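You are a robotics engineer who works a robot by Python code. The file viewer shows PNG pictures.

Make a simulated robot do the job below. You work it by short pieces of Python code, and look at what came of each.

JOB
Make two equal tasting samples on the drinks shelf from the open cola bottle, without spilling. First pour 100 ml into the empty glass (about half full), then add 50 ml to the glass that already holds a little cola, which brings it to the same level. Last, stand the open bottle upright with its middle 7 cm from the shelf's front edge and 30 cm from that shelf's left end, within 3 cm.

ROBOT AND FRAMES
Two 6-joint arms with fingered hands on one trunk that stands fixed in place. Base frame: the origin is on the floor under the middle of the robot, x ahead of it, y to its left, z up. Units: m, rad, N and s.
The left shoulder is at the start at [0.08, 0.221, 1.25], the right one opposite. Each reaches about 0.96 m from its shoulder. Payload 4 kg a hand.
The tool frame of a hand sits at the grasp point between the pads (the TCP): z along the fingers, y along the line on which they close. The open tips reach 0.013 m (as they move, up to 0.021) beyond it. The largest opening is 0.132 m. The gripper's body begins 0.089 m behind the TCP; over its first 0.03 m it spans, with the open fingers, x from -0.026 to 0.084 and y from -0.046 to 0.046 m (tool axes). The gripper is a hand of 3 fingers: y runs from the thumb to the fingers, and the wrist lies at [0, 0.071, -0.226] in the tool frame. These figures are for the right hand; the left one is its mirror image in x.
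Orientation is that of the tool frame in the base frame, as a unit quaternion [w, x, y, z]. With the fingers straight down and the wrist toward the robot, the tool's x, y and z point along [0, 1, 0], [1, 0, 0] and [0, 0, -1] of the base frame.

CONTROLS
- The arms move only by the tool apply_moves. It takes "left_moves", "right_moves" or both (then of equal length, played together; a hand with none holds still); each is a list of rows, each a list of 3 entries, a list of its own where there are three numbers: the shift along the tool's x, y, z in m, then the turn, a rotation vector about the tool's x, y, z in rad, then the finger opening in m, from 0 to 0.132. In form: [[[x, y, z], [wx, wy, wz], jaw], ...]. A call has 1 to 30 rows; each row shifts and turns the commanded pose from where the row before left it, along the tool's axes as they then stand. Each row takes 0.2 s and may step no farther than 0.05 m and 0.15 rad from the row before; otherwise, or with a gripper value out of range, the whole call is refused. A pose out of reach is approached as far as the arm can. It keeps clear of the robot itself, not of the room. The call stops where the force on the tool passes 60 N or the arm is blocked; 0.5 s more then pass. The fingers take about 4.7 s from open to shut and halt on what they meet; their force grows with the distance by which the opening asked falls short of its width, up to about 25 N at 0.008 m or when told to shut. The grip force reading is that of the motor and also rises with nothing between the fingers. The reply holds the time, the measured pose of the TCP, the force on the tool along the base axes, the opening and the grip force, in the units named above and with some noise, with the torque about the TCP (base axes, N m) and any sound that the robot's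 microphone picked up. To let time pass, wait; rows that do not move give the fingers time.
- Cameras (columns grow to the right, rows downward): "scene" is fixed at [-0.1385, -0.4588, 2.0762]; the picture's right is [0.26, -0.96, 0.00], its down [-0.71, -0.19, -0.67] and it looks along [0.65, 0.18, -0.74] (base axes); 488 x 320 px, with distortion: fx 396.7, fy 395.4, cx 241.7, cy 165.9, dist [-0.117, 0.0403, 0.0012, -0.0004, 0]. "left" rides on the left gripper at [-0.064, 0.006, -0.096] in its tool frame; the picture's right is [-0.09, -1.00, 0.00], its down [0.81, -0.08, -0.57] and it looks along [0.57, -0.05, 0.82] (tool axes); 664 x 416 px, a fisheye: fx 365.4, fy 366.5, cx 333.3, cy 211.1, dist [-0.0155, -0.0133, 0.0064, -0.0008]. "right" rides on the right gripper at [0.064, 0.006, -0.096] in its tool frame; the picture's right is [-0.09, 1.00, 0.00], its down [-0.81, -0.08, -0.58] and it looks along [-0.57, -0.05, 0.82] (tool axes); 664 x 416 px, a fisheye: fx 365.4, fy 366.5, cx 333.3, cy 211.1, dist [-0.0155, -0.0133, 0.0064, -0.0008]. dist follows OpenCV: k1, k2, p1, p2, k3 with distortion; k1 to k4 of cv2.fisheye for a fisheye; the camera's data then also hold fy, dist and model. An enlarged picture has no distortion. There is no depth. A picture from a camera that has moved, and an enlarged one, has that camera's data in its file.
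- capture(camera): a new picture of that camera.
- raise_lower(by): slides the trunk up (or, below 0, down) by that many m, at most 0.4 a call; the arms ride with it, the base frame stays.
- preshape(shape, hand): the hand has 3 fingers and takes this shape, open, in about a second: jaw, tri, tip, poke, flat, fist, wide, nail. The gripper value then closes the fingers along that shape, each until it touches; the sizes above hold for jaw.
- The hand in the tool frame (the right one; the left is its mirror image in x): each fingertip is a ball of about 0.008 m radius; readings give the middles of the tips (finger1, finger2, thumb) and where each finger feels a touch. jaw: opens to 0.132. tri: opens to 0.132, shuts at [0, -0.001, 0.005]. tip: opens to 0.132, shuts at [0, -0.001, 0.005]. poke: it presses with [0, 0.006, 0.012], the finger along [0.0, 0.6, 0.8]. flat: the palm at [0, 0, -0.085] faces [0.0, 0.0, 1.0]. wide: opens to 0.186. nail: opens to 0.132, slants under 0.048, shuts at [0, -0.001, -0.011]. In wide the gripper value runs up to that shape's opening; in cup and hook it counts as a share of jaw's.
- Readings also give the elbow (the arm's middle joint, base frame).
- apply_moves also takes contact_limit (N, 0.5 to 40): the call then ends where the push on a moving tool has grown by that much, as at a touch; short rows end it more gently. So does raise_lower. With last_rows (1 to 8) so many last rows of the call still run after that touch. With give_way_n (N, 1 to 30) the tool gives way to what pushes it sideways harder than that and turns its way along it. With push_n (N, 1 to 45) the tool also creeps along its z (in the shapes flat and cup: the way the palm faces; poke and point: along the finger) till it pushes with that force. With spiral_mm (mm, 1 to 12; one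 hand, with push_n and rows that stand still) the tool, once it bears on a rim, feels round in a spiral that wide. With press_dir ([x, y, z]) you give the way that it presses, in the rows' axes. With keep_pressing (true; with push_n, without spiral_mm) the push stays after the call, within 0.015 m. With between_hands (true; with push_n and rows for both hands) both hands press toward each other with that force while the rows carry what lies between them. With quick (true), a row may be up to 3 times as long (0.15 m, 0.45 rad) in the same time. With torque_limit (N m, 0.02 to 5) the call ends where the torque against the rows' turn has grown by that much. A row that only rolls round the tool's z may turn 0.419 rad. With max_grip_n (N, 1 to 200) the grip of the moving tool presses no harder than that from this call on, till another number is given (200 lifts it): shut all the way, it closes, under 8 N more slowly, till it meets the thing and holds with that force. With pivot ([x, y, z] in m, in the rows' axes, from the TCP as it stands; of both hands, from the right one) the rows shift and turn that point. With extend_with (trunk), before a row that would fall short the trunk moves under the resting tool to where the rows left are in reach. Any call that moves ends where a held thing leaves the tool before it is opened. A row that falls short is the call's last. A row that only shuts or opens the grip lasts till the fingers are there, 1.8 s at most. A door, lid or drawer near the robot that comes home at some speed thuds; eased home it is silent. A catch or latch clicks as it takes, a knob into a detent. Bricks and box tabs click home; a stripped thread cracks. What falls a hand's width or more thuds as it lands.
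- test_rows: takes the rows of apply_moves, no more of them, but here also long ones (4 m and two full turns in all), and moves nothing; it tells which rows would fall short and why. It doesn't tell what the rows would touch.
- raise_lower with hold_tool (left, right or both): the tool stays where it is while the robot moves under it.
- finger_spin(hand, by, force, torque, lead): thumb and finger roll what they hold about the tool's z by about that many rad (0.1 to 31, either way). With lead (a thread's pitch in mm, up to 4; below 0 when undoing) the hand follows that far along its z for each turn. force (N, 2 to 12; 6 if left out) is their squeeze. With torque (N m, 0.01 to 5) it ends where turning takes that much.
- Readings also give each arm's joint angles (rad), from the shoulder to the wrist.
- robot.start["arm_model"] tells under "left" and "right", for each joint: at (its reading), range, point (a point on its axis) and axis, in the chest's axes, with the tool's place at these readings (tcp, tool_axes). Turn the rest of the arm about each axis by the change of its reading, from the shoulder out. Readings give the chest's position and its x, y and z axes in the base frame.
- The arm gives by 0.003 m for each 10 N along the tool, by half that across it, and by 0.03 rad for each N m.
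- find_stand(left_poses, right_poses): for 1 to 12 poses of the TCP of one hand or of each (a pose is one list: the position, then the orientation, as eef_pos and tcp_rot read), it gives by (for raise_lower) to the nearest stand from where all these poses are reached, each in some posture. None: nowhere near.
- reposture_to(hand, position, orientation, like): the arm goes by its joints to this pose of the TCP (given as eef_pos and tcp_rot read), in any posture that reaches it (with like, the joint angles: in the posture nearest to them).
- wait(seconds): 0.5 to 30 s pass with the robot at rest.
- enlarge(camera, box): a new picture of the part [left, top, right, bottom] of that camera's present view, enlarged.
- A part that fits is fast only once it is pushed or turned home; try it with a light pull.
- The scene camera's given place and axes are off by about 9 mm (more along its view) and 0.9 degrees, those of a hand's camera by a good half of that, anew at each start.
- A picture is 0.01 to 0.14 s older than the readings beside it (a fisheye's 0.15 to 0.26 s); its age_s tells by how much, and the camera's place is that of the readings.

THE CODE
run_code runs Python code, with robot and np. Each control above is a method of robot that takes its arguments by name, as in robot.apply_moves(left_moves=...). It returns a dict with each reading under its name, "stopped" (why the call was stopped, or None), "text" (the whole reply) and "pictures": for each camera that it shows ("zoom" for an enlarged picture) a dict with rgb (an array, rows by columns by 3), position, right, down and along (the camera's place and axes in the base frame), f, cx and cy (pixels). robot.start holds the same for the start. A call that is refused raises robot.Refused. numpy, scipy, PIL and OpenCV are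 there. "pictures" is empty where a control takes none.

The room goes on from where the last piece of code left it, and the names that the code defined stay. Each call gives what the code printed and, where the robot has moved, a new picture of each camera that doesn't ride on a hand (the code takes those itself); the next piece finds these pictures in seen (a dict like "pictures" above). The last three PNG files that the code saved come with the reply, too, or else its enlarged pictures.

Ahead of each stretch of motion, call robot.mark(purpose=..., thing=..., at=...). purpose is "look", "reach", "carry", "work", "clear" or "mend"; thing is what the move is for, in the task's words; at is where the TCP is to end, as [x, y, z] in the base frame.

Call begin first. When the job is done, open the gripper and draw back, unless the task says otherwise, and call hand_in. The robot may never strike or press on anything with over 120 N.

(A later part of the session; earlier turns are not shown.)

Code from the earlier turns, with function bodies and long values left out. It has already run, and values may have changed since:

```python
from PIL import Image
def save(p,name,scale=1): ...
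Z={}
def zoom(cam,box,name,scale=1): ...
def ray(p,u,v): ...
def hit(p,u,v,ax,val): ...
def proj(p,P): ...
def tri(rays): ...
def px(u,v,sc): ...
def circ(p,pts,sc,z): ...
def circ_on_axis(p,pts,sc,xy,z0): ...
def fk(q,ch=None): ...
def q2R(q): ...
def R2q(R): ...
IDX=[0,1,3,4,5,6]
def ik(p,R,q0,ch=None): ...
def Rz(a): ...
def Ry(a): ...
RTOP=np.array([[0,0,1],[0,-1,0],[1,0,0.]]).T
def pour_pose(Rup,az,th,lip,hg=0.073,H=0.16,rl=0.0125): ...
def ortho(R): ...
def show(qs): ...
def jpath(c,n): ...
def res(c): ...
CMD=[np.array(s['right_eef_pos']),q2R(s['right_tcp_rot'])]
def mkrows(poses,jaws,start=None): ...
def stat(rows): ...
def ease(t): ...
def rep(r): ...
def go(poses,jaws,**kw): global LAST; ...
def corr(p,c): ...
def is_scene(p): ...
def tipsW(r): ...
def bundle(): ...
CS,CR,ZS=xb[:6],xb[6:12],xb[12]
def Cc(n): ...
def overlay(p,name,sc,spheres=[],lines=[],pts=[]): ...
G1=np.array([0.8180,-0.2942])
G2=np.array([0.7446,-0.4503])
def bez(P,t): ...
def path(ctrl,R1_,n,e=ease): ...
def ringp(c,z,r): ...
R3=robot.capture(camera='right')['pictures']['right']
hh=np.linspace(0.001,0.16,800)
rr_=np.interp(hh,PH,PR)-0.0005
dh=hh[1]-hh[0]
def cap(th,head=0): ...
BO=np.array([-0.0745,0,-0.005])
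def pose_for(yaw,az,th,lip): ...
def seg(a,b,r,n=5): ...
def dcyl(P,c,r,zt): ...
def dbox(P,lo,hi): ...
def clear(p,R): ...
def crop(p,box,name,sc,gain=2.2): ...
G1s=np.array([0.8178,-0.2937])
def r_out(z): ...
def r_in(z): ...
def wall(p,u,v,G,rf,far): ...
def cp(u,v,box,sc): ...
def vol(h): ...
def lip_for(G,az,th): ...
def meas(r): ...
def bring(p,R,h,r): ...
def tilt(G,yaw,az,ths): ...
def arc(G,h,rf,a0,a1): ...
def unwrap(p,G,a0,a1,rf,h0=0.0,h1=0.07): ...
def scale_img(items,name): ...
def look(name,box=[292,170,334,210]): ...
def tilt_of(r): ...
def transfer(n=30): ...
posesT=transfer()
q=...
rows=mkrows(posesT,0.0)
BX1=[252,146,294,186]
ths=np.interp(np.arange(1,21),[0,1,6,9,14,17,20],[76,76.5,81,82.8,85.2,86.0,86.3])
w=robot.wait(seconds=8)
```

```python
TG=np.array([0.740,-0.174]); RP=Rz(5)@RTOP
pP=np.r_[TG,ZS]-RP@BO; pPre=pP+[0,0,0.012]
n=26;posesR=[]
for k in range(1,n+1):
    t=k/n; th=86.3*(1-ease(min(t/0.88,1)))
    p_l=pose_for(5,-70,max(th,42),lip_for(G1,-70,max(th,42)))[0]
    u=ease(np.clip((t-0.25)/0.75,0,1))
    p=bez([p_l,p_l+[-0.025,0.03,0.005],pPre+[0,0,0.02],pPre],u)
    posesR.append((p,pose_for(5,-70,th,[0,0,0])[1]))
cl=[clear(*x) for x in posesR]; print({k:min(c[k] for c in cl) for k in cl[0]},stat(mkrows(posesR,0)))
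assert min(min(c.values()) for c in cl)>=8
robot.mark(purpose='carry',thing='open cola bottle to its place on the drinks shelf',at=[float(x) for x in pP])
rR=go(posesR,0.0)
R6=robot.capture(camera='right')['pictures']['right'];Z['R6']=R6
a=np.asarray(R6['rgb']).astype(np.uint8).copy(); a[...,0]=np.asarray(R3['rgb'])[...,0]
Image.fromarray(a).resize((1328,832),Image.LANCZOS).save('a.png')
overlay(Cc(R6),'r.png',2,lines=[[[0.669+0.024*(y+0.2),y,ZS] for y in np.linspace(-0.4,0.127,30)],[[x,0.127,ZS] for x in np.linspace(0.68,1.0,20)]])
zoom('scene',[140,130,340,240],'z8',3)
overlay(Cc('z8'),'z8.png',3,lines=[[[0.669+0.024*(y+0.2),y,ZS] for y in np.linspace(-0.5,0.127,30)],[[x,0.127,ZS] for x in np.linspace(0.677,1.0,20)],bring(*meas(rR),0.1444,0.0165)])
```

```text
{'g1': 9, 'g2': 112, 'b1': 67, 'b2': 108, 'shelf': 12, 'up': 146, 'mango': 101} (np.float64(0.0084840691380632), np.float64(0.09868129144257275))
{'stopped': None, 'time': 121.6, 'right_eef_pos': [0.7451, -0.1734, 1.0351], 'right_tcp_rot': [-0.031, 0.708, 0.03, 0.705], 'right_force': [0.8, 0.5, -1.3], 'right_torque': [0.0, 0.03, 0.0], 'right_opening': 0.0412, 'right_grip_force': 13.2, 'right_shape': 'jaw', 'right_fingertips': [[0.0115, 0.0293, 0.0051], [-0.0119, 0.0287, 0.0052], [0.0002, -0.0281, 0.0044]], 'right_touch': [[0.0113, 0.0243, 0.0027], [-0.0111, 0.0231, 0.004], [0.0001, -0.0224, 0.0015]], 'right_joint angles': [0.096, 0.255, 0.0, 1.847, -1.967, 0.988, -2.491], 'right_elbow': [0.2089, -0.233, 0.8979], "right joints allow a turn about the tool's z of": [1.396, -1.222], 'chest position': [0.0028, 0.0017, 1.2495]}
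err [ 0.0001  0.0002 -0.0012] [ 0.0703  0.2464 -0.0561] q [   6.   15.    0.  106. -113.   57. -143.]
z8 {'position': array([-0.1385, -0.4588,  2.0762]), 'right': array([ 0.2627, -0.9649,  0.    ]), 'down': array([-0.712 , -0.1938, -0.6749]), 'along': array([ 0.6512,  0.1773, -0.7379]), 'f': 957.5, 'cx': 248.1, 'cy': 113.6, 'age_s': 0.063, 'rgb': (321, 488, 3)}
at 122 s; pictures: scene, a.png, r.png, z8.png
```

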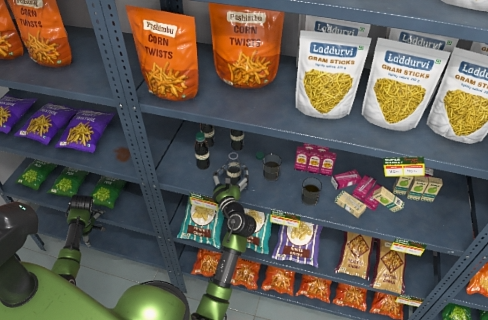

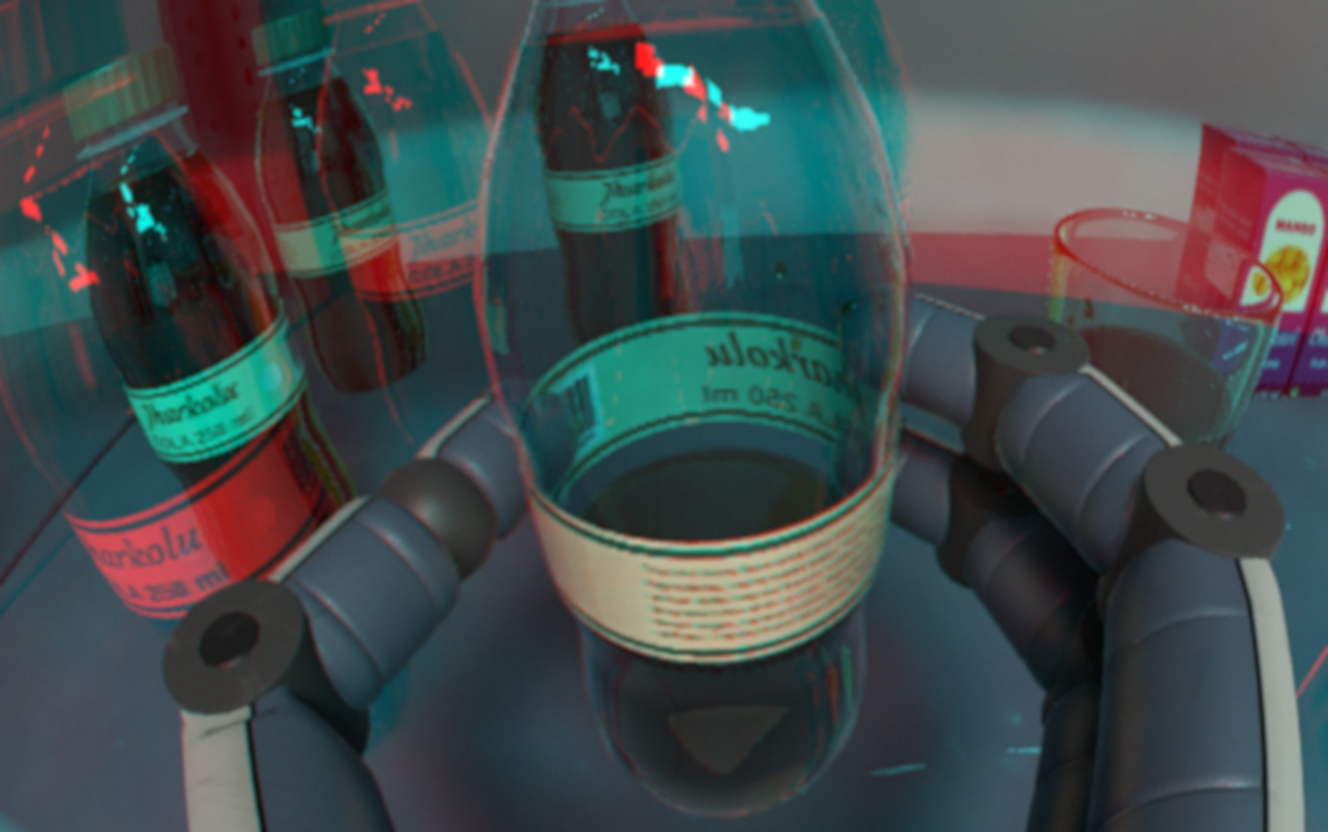

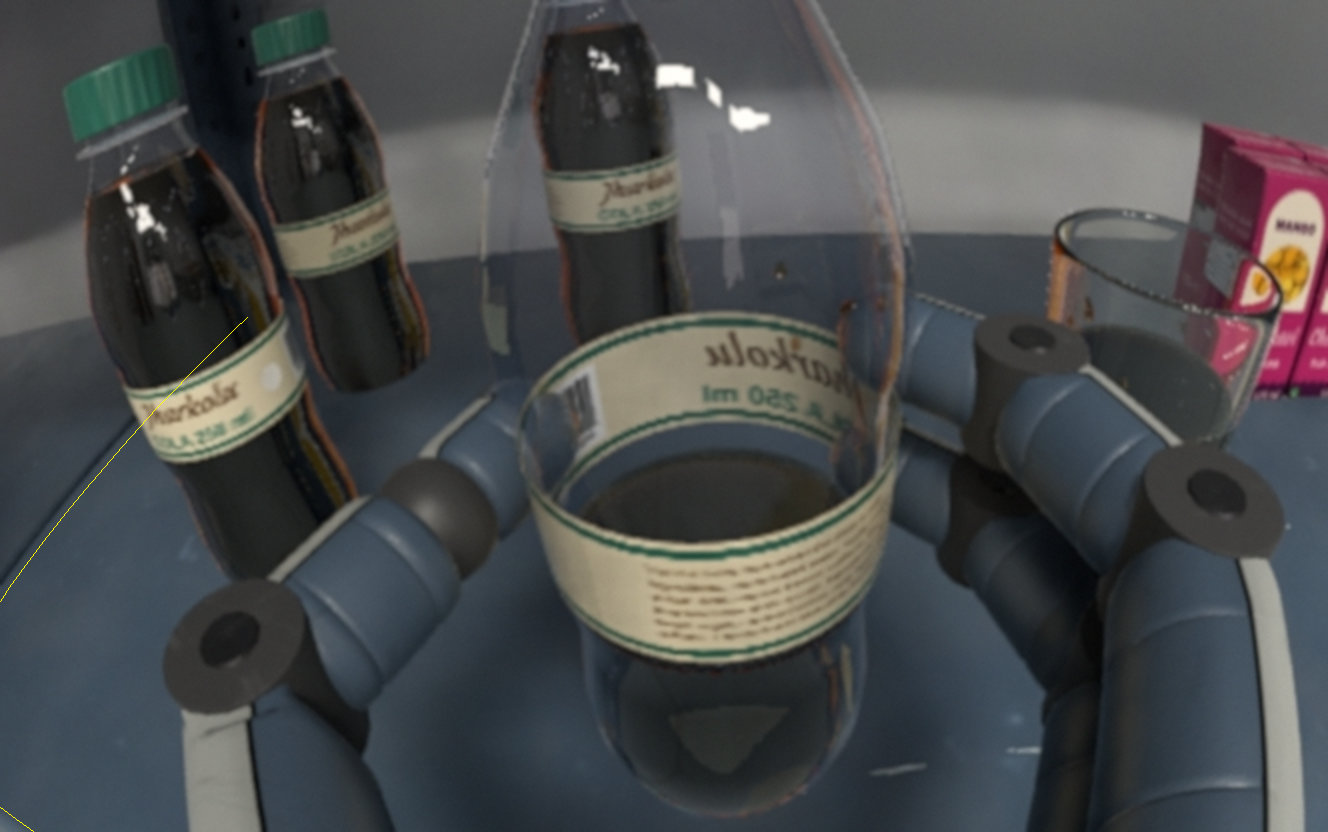

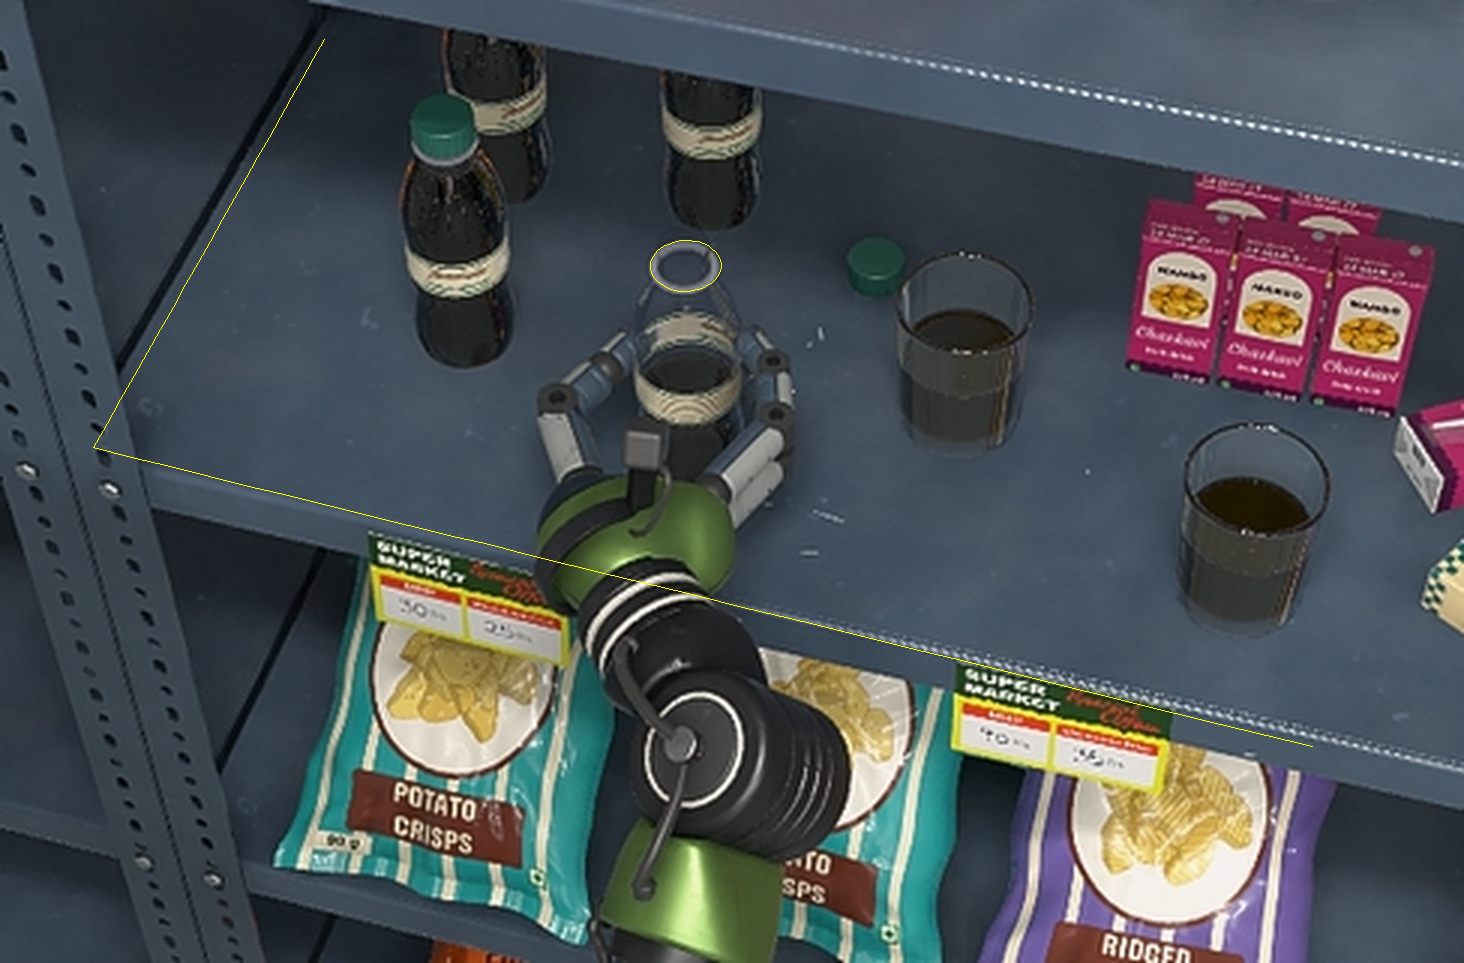

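```python
look('q4',BX1);look('p14')
scale_img([(Cc('p14'),G2,150,230,r_out),(Cc('q4'),G1s,160,240,r_out),(Cc('p14'),G2,30,-30,r_in),(Cc('q4'),G1s,38,-22,r_in)],'b.png'); save(Z['q4'],'a.png',2)
```

```text
at 122 s; pictures: b.png, a.png
```

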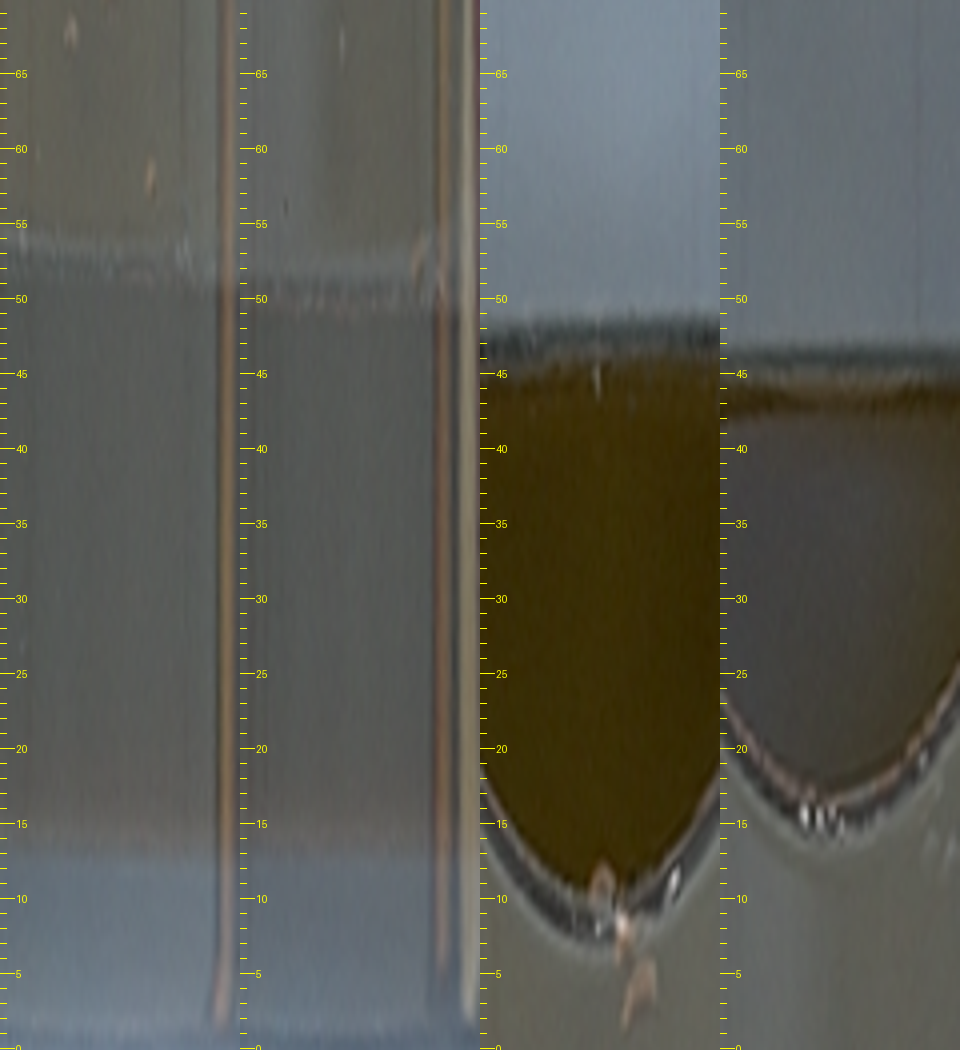

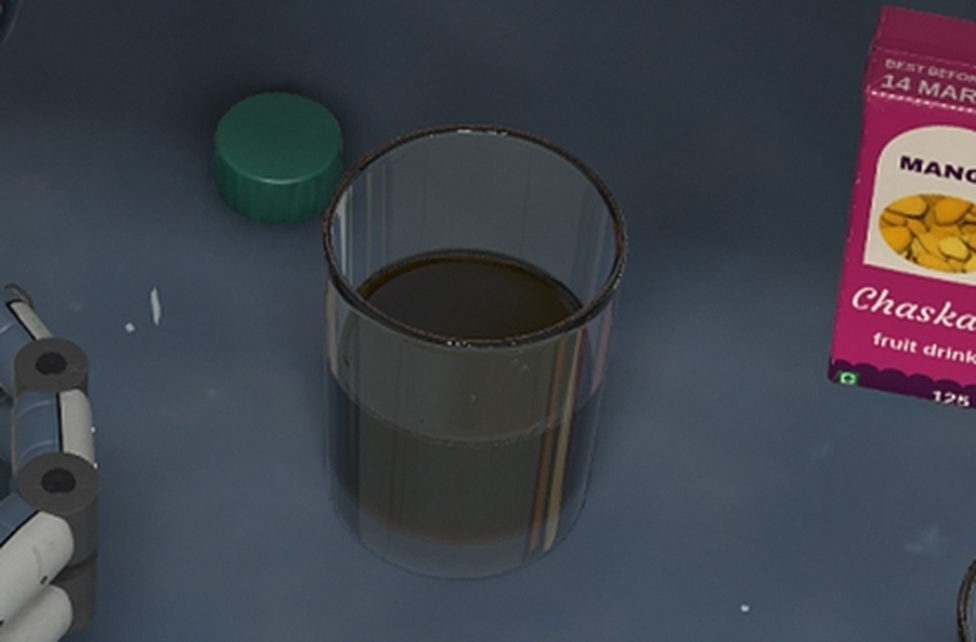

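```python
w=robot.wait(seconds=10); print(w['time'],w['right_mean force'])
zoom('scene',[214,150,256,192],'sb',3)
zoom('right',[250,190,470,416],'rb2',1.5)
p_,R_=meas(w); c=(p_+R_@BO); print(c)
print([(h,round((np.pi*rr_**2*dh)[hh<h].sum()*1e6,1)) for h in(0.05,0.052,0.054,0.056,0.058)])
```

```text
131.6 [0.02, -0.05, -1.29]
sb {'position': array([-0.1385, -0.4588,  2.0762]), 'right': array([ 0.2627, -0.9649,  0.    ]), 'down': array([-0.712 , -0.1938, -0.6749]), 'along': array([ 0.6512,  0.1773, -0.7379]), 'f': 3019.6, 'cx': 294.9, 'cy': 121.6, 'age_s': 0.052, 'rgb': (321, 488, 3)}
rb2 {'position': array([ 0.6493, -0.1889,  1.0981]), 'right': array([ 0.0844, -0.9918, -0.0955]), 'down': array([-0.5824,  0.0286, -0.8124]), 'along': array([ 0.8085,  0.1242, -0.5753]), 'f': 907.9, 'cx': 247.3, 'cy': 55.0, 'age_s': 0.214, 'rgb': (664, 664, 3)}
[ 0.7401 -0.1736  0.9606]
[(0.05, np.float64(98.9)), (0.052, np.float64(102.6)), (0.054, np.float64(106.4)), (0.056, np.float64(110.3)), (0.058, np.float64(114.2))]
at 132 s; pictures: scene, sb.png, rb2.png
```

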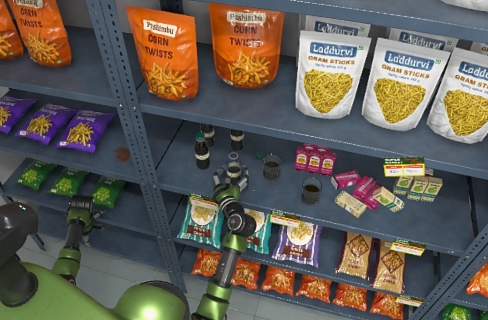

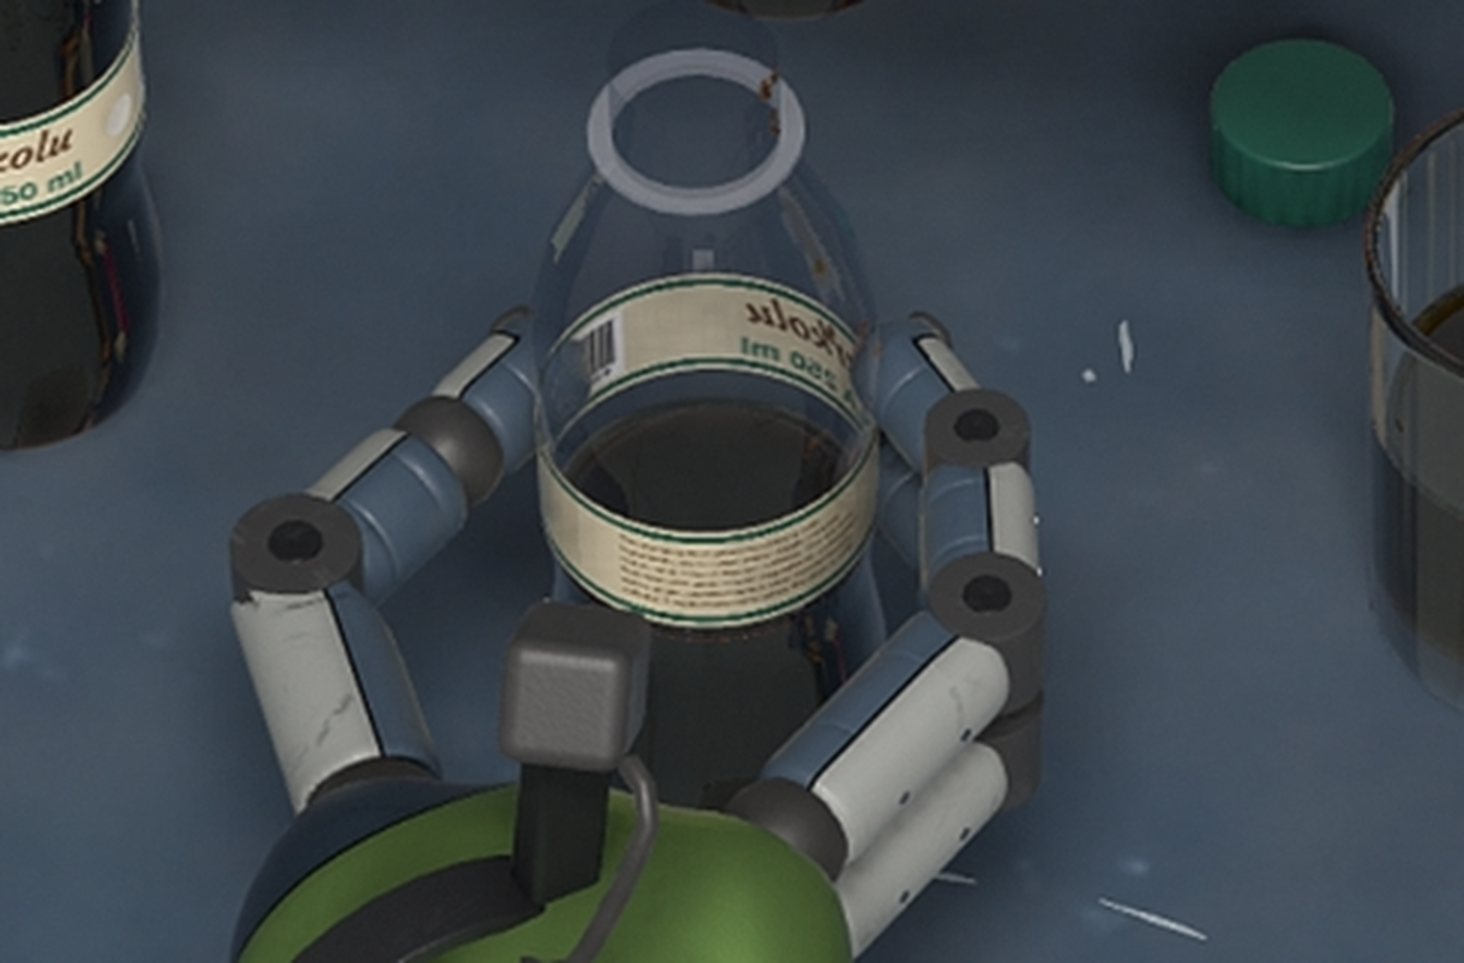

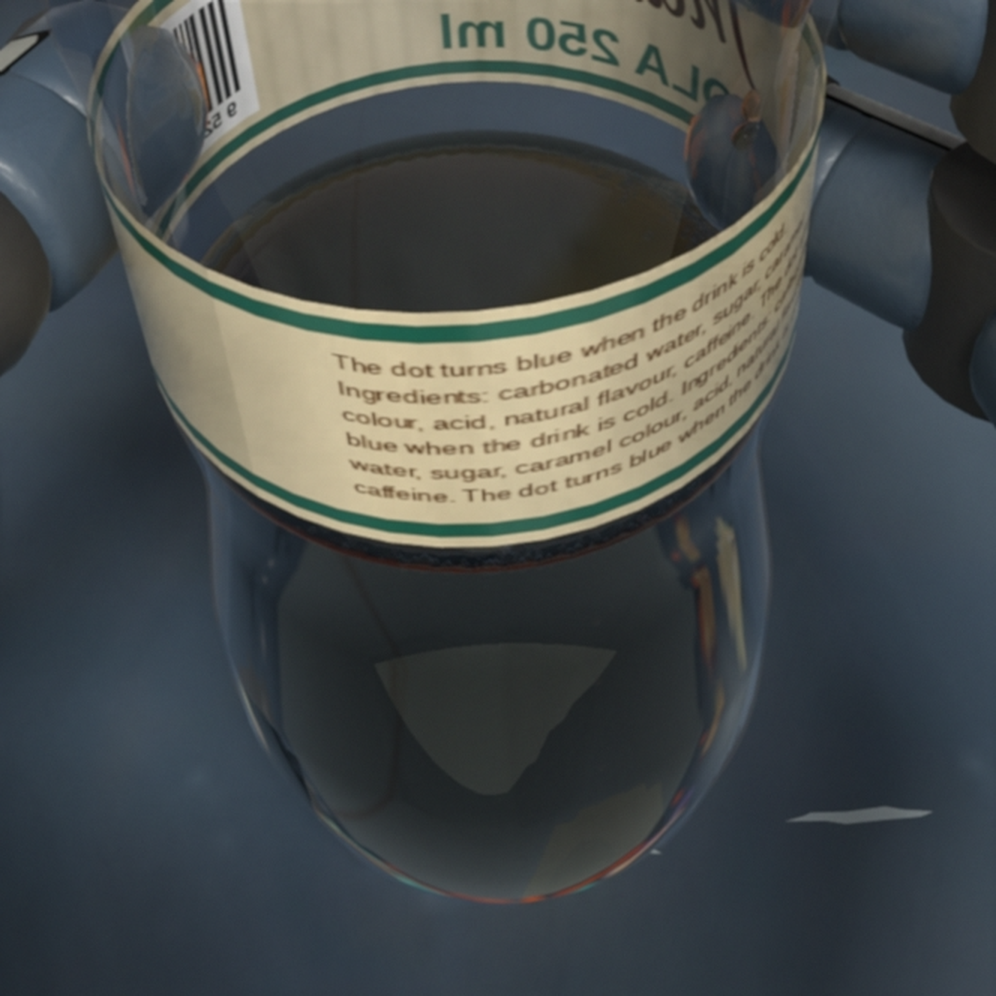

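```python
rD=go(path([pP+[0,0.002,-0.001]],RP,7),0.0,contact_limit=4)
w=robot.wait(seconds=1); rep(w)
```

```text
{'stopped': None, 'time': 133.3, 'right_eef_pos': [0.7448, -0.1731, 1.0239], 'right_tcp_rot': [-0.031, 0.708, 0.029, 0.705], 'right_force': [0.7, 0.6, 1.5], 'right_torque': [0.0, 0.0, 0.02], 'right_opening': 0.0412, 'right_grip_force': 13.6, 'right_shape': 'jaw', 'right_fingertips': [[0.0115, 0.0293, 0.0051], [-0.0119, 0.0287, 0.0052], [0.0002, -0.0281, 0.0044]], 'right_touch': [[0.0122, 0.0234, 0.0023], [-0.011, 0.0233, 0.0032], [-0.0005, -0.0216, 0.0011]], 'right_joint angles': [0.093, 0.241, 0.0, 1.827, -1.95, 0.972, -2.525], 'right_elbow': [0.2033, -0.2334, 0.8942], "right joints allow a turn about the tool's z of": [1.396, -1.222], 'chest position': [0.0026, 0.0018, 1.2495]}
err [-0.0002 -0.0015  0.0006] [ 0.1513  0.2499 -0.137 ] q [   5.   14.    0.  105. -112.   56. -145.]
{'stopped': None, 'time': 134.3, 'left_mean force': [0.15, 0.01, -0.21], 'right_eef_pos': [0.745, -0.1732, 1.0237], 'right_tcp_rot': [-0.031, 0.708, 0.03, 0.705], 'right_force': [1.3, -0.2, 3.9], 'right_mean force': [0.87, -0.14, 2.17], 'right_torque': [0.02, -0.01, 0.03], 'right_opening': 0.0412, 'right_grip_force': 13.0, 'right_shape': 'jaw', 'right_fingertips': [[0.0115, 0.0293, 0.0051], [-0.0119, 0.0287, 0.0052], [0.0002, -0.0281, 0.0044]], 'right_touch': [[0.012, 0.0238, 0.0022], [-0.0107, 0.0229, 0.0033], [0.0003, -0.0211, 0.0012]], 'right_joint angles': [0.093, 0.243, 0.0, 1.826, -1.95, 0.972, -2.524], 'right_elbow': [0.2033, -0.2334, 0.8942], 'chest position': [0.0024, 0.0018, 1.2495]}
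err [ 0.     -0.0016  0.0004] [ 0.0703  0.2464 -0.0561] q [   5.   14.    0.  105. -112.   56. -145.]
at 134 s; pictures: scene
```

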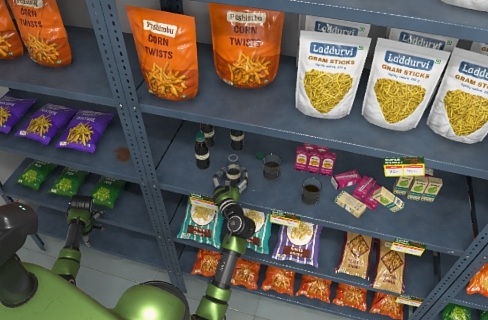

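```python
p0=CMD[0].copy(); zd=RP[:,2]; pE=p0-0.125*zd+[0,0,0.015]
poses=[(p0,RP)]+path([p0-0.07*zd,pE],RP,10); jaws=[0.082]+[0.095]*10
t=robot.test_rows(right_moves=mkrows(poses,jaws))['text']; print(t)
assert t.startswith('every row')
robot.mark(purpose='clear',thing='open cola bottle',at=[float(x) for x in pE])
rE=go(poses,jaws)
R7=robot.capture(camera='right')['pictures']['right'];Z['R7']=R7; save(R7,'r.png',2)
zoom('scene',[140,130,340,240],'z9',3)
zoom('scene',[210,145,335,215],'z10',3)
overlay(Cc('z10'),'z10.png',3,lines=[ringp([0.740,-0.172],ZS+0.1444,0.0165)])
```

```text
every row is in reach
right fingertips at the last pose, as now bent (base frame): [[0.627, -0.211, 1.049], [0.627, -0.211, 1.025], [0.621, -0.155, 1.037]]
{'stopped': None, 'time': 138.1, 'right_eef_pos': [0.62, -0.1823, 1.0366], 'right_tcp_rot': [-0.031, 0.708, 0.03, 0.705], 'right_force': [0.5, 0.5, 0.8], 'right_torque': [0.03, 0.02, 0.02], 'right_opening': 0.095, 'right_grip_force': 0.1, 'right_shape': 'jaw', 'right_fingertips': [[0.012, 0.055, 0.0063], [-0.0121, 0.0548, 0.0053], [0.0, -0.0569, 0.0036]], 'right_joint angles': [0.162, -0.047, 0.0, 2.227, -1.963, 1.07, -2.428], 'right_elbow': [0.1009, -0.2197, 0.8742], "right joints allow a turn about the tool's z of": [1.571, -1.222], 'chest position': [0.0016, 0.0012, 1.2495]}
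err [-0.0005  0.0002 -0.0017] [ 0.0703  0.2464 -0.0561] q [   9.   -3.    0.  128. -112.   61. -139.]
z9 {'position': array([-0.1385, -0.4588,  2.0762]), 'right': array([ 0.2627, -0.9649,  0.    ]), 'down': array([-0.712 , -0.1938, -0.6749]), 'along': array([ 0.6512,  0.1773, -0.7379]), 'f': 957.5, 'cx': 248.1, 'cy': 113.6, 'age_s': 0.095, 'rgb': (321, 488, 3)}
z10 {'position': array([-0.1385, -0.4588,  2.0762]), 'right': array([ 0.2627, -0.9649,  0.    ]), 'down': array([-0.712 , -0.1938, -0.6749]), 'along': array([ 0.6512,  0.1773, -0.7379]), 'f': 1538.6, 'cx': 123.2, 'cy': 105.1, 'age_s': 0.095, 'rgb': (321, 488, 3)}
at 138 s; pictures: scene, r.png, z9.png, z10.png
```

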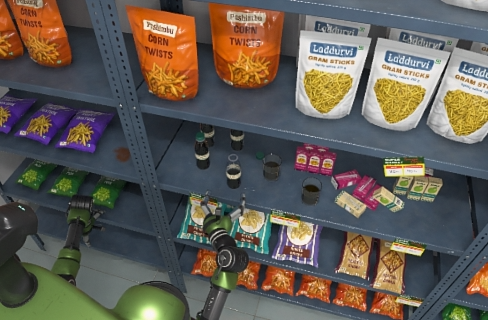

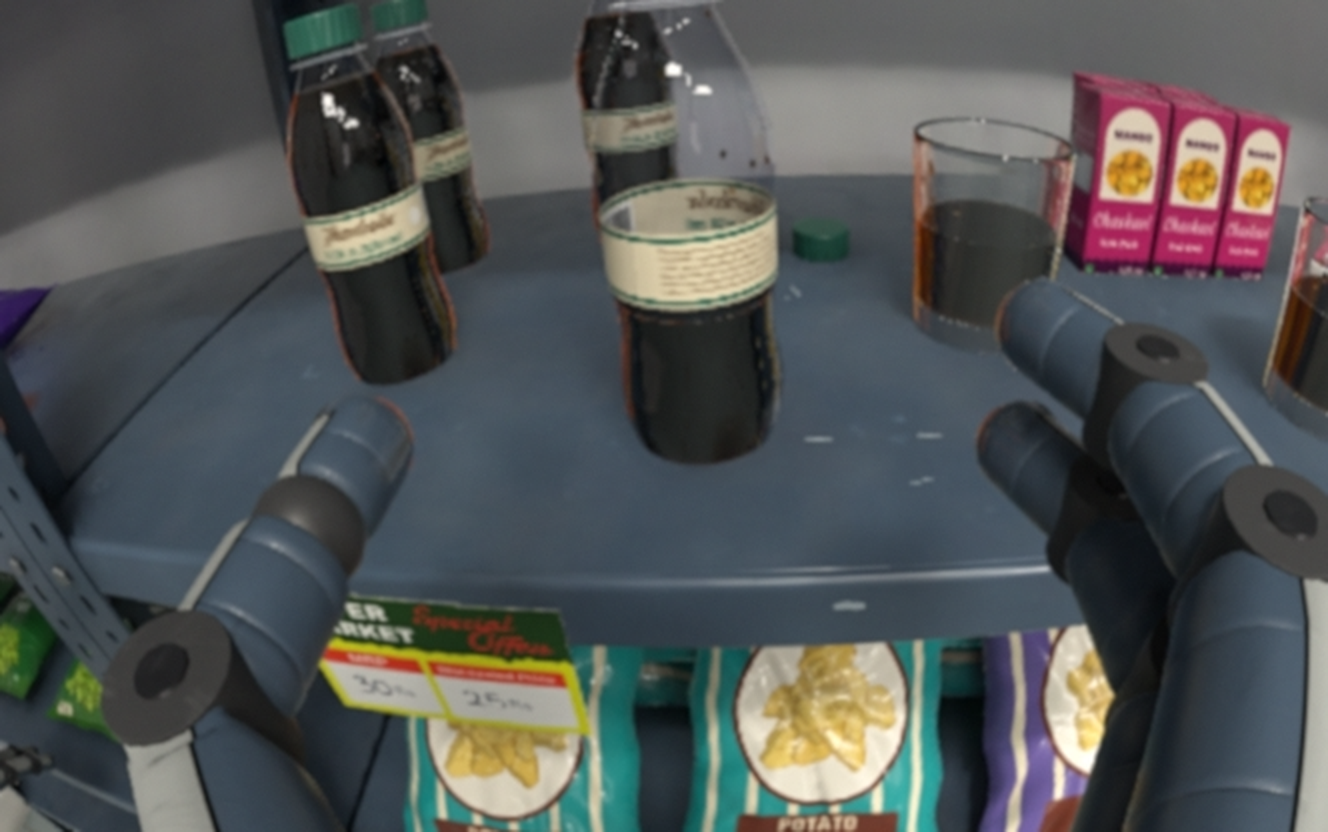

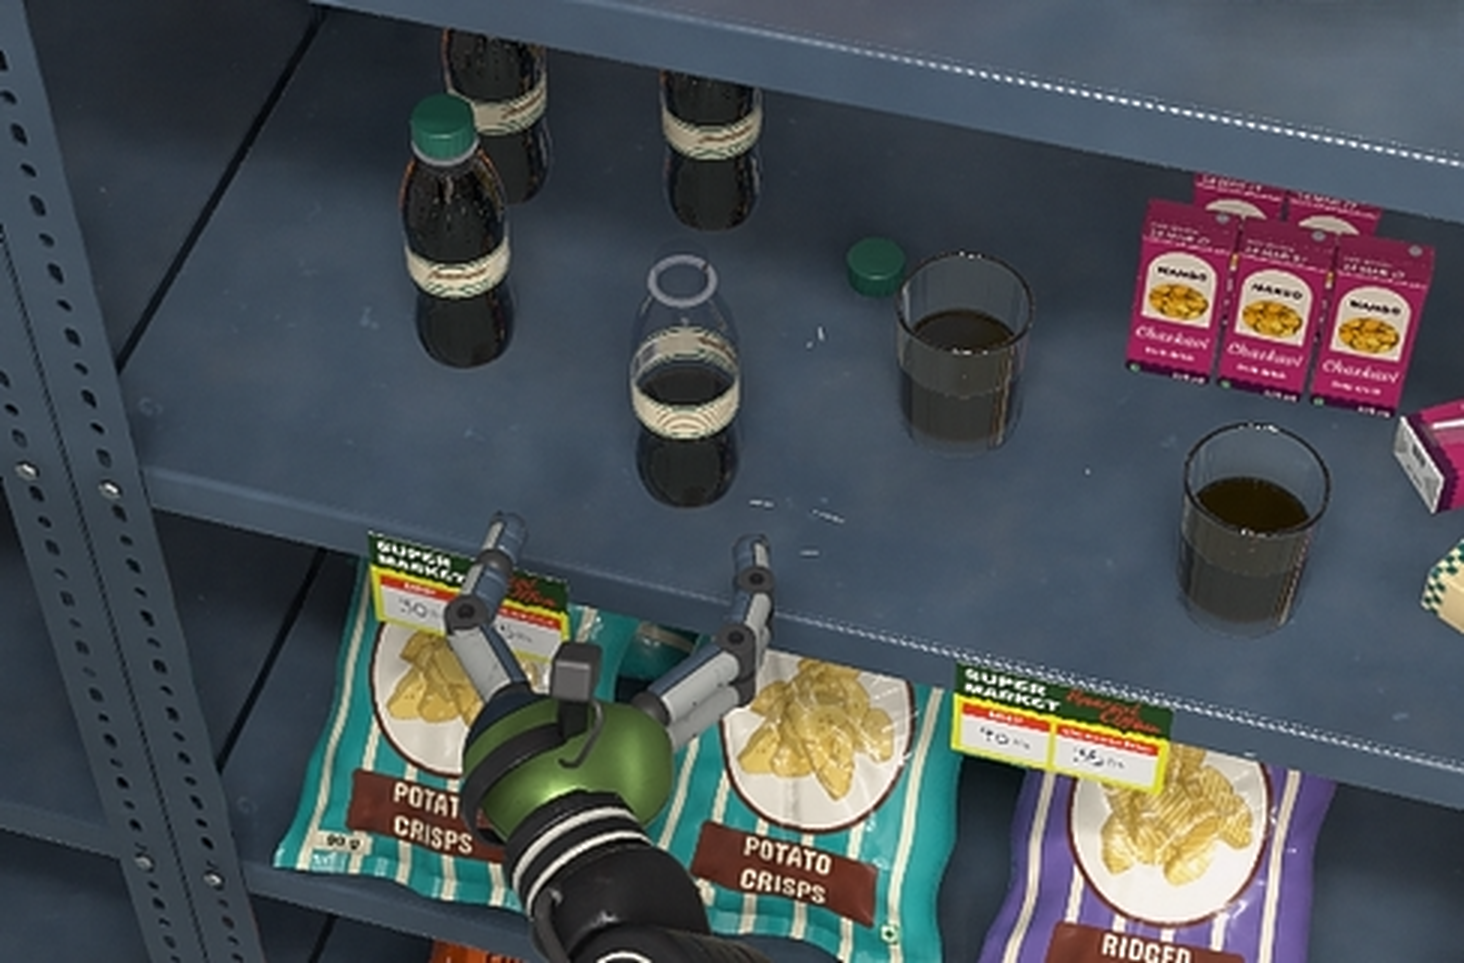

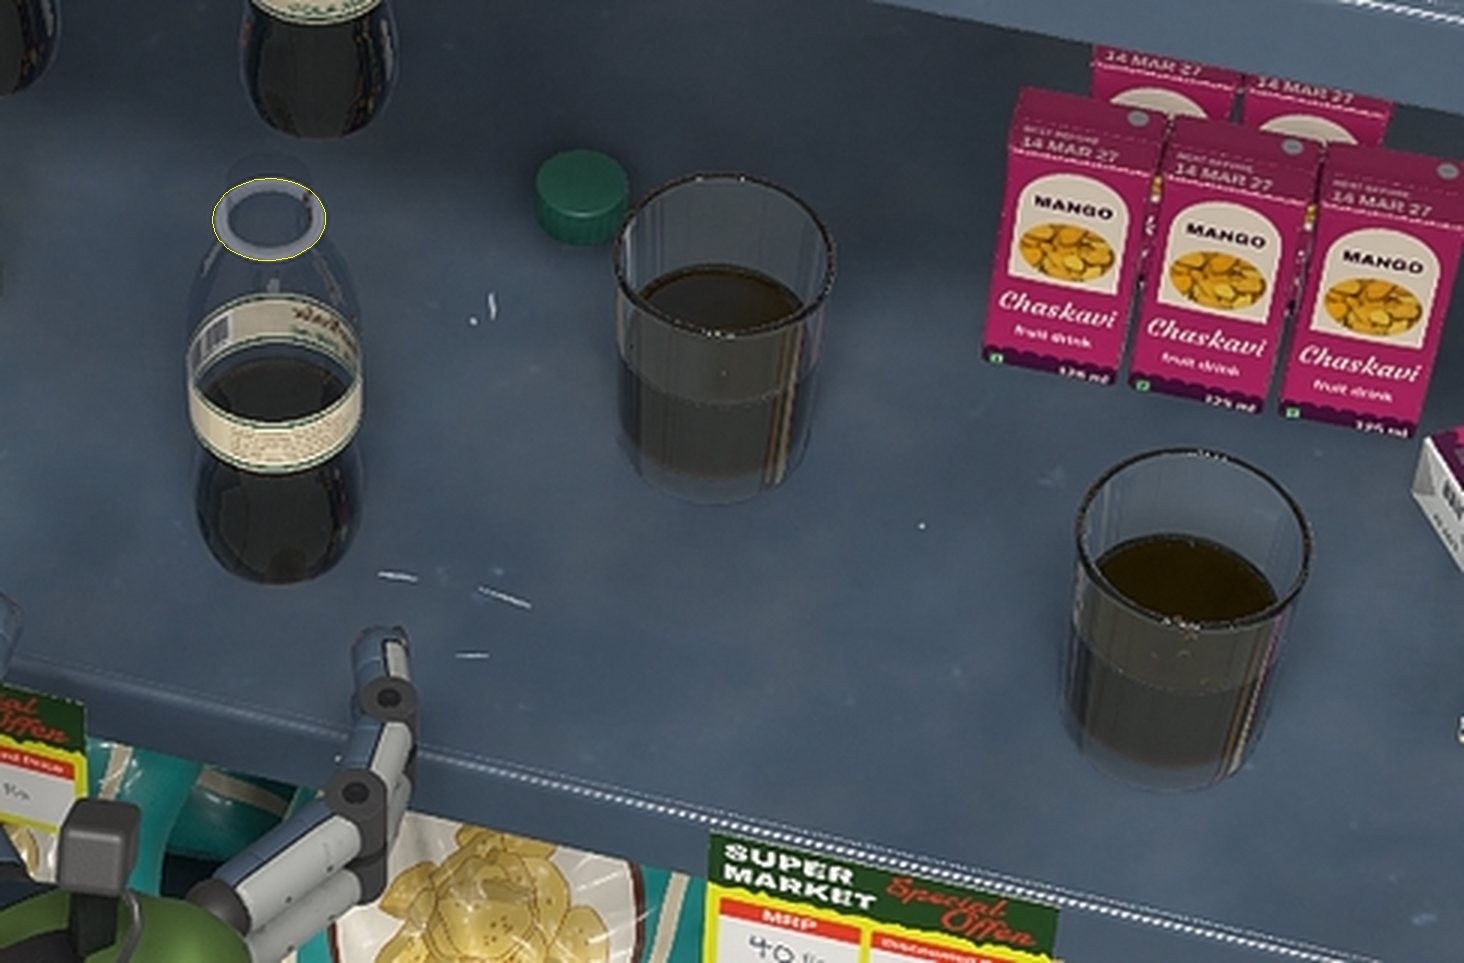

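Request:
hand_in()

```text
Handed in.
```

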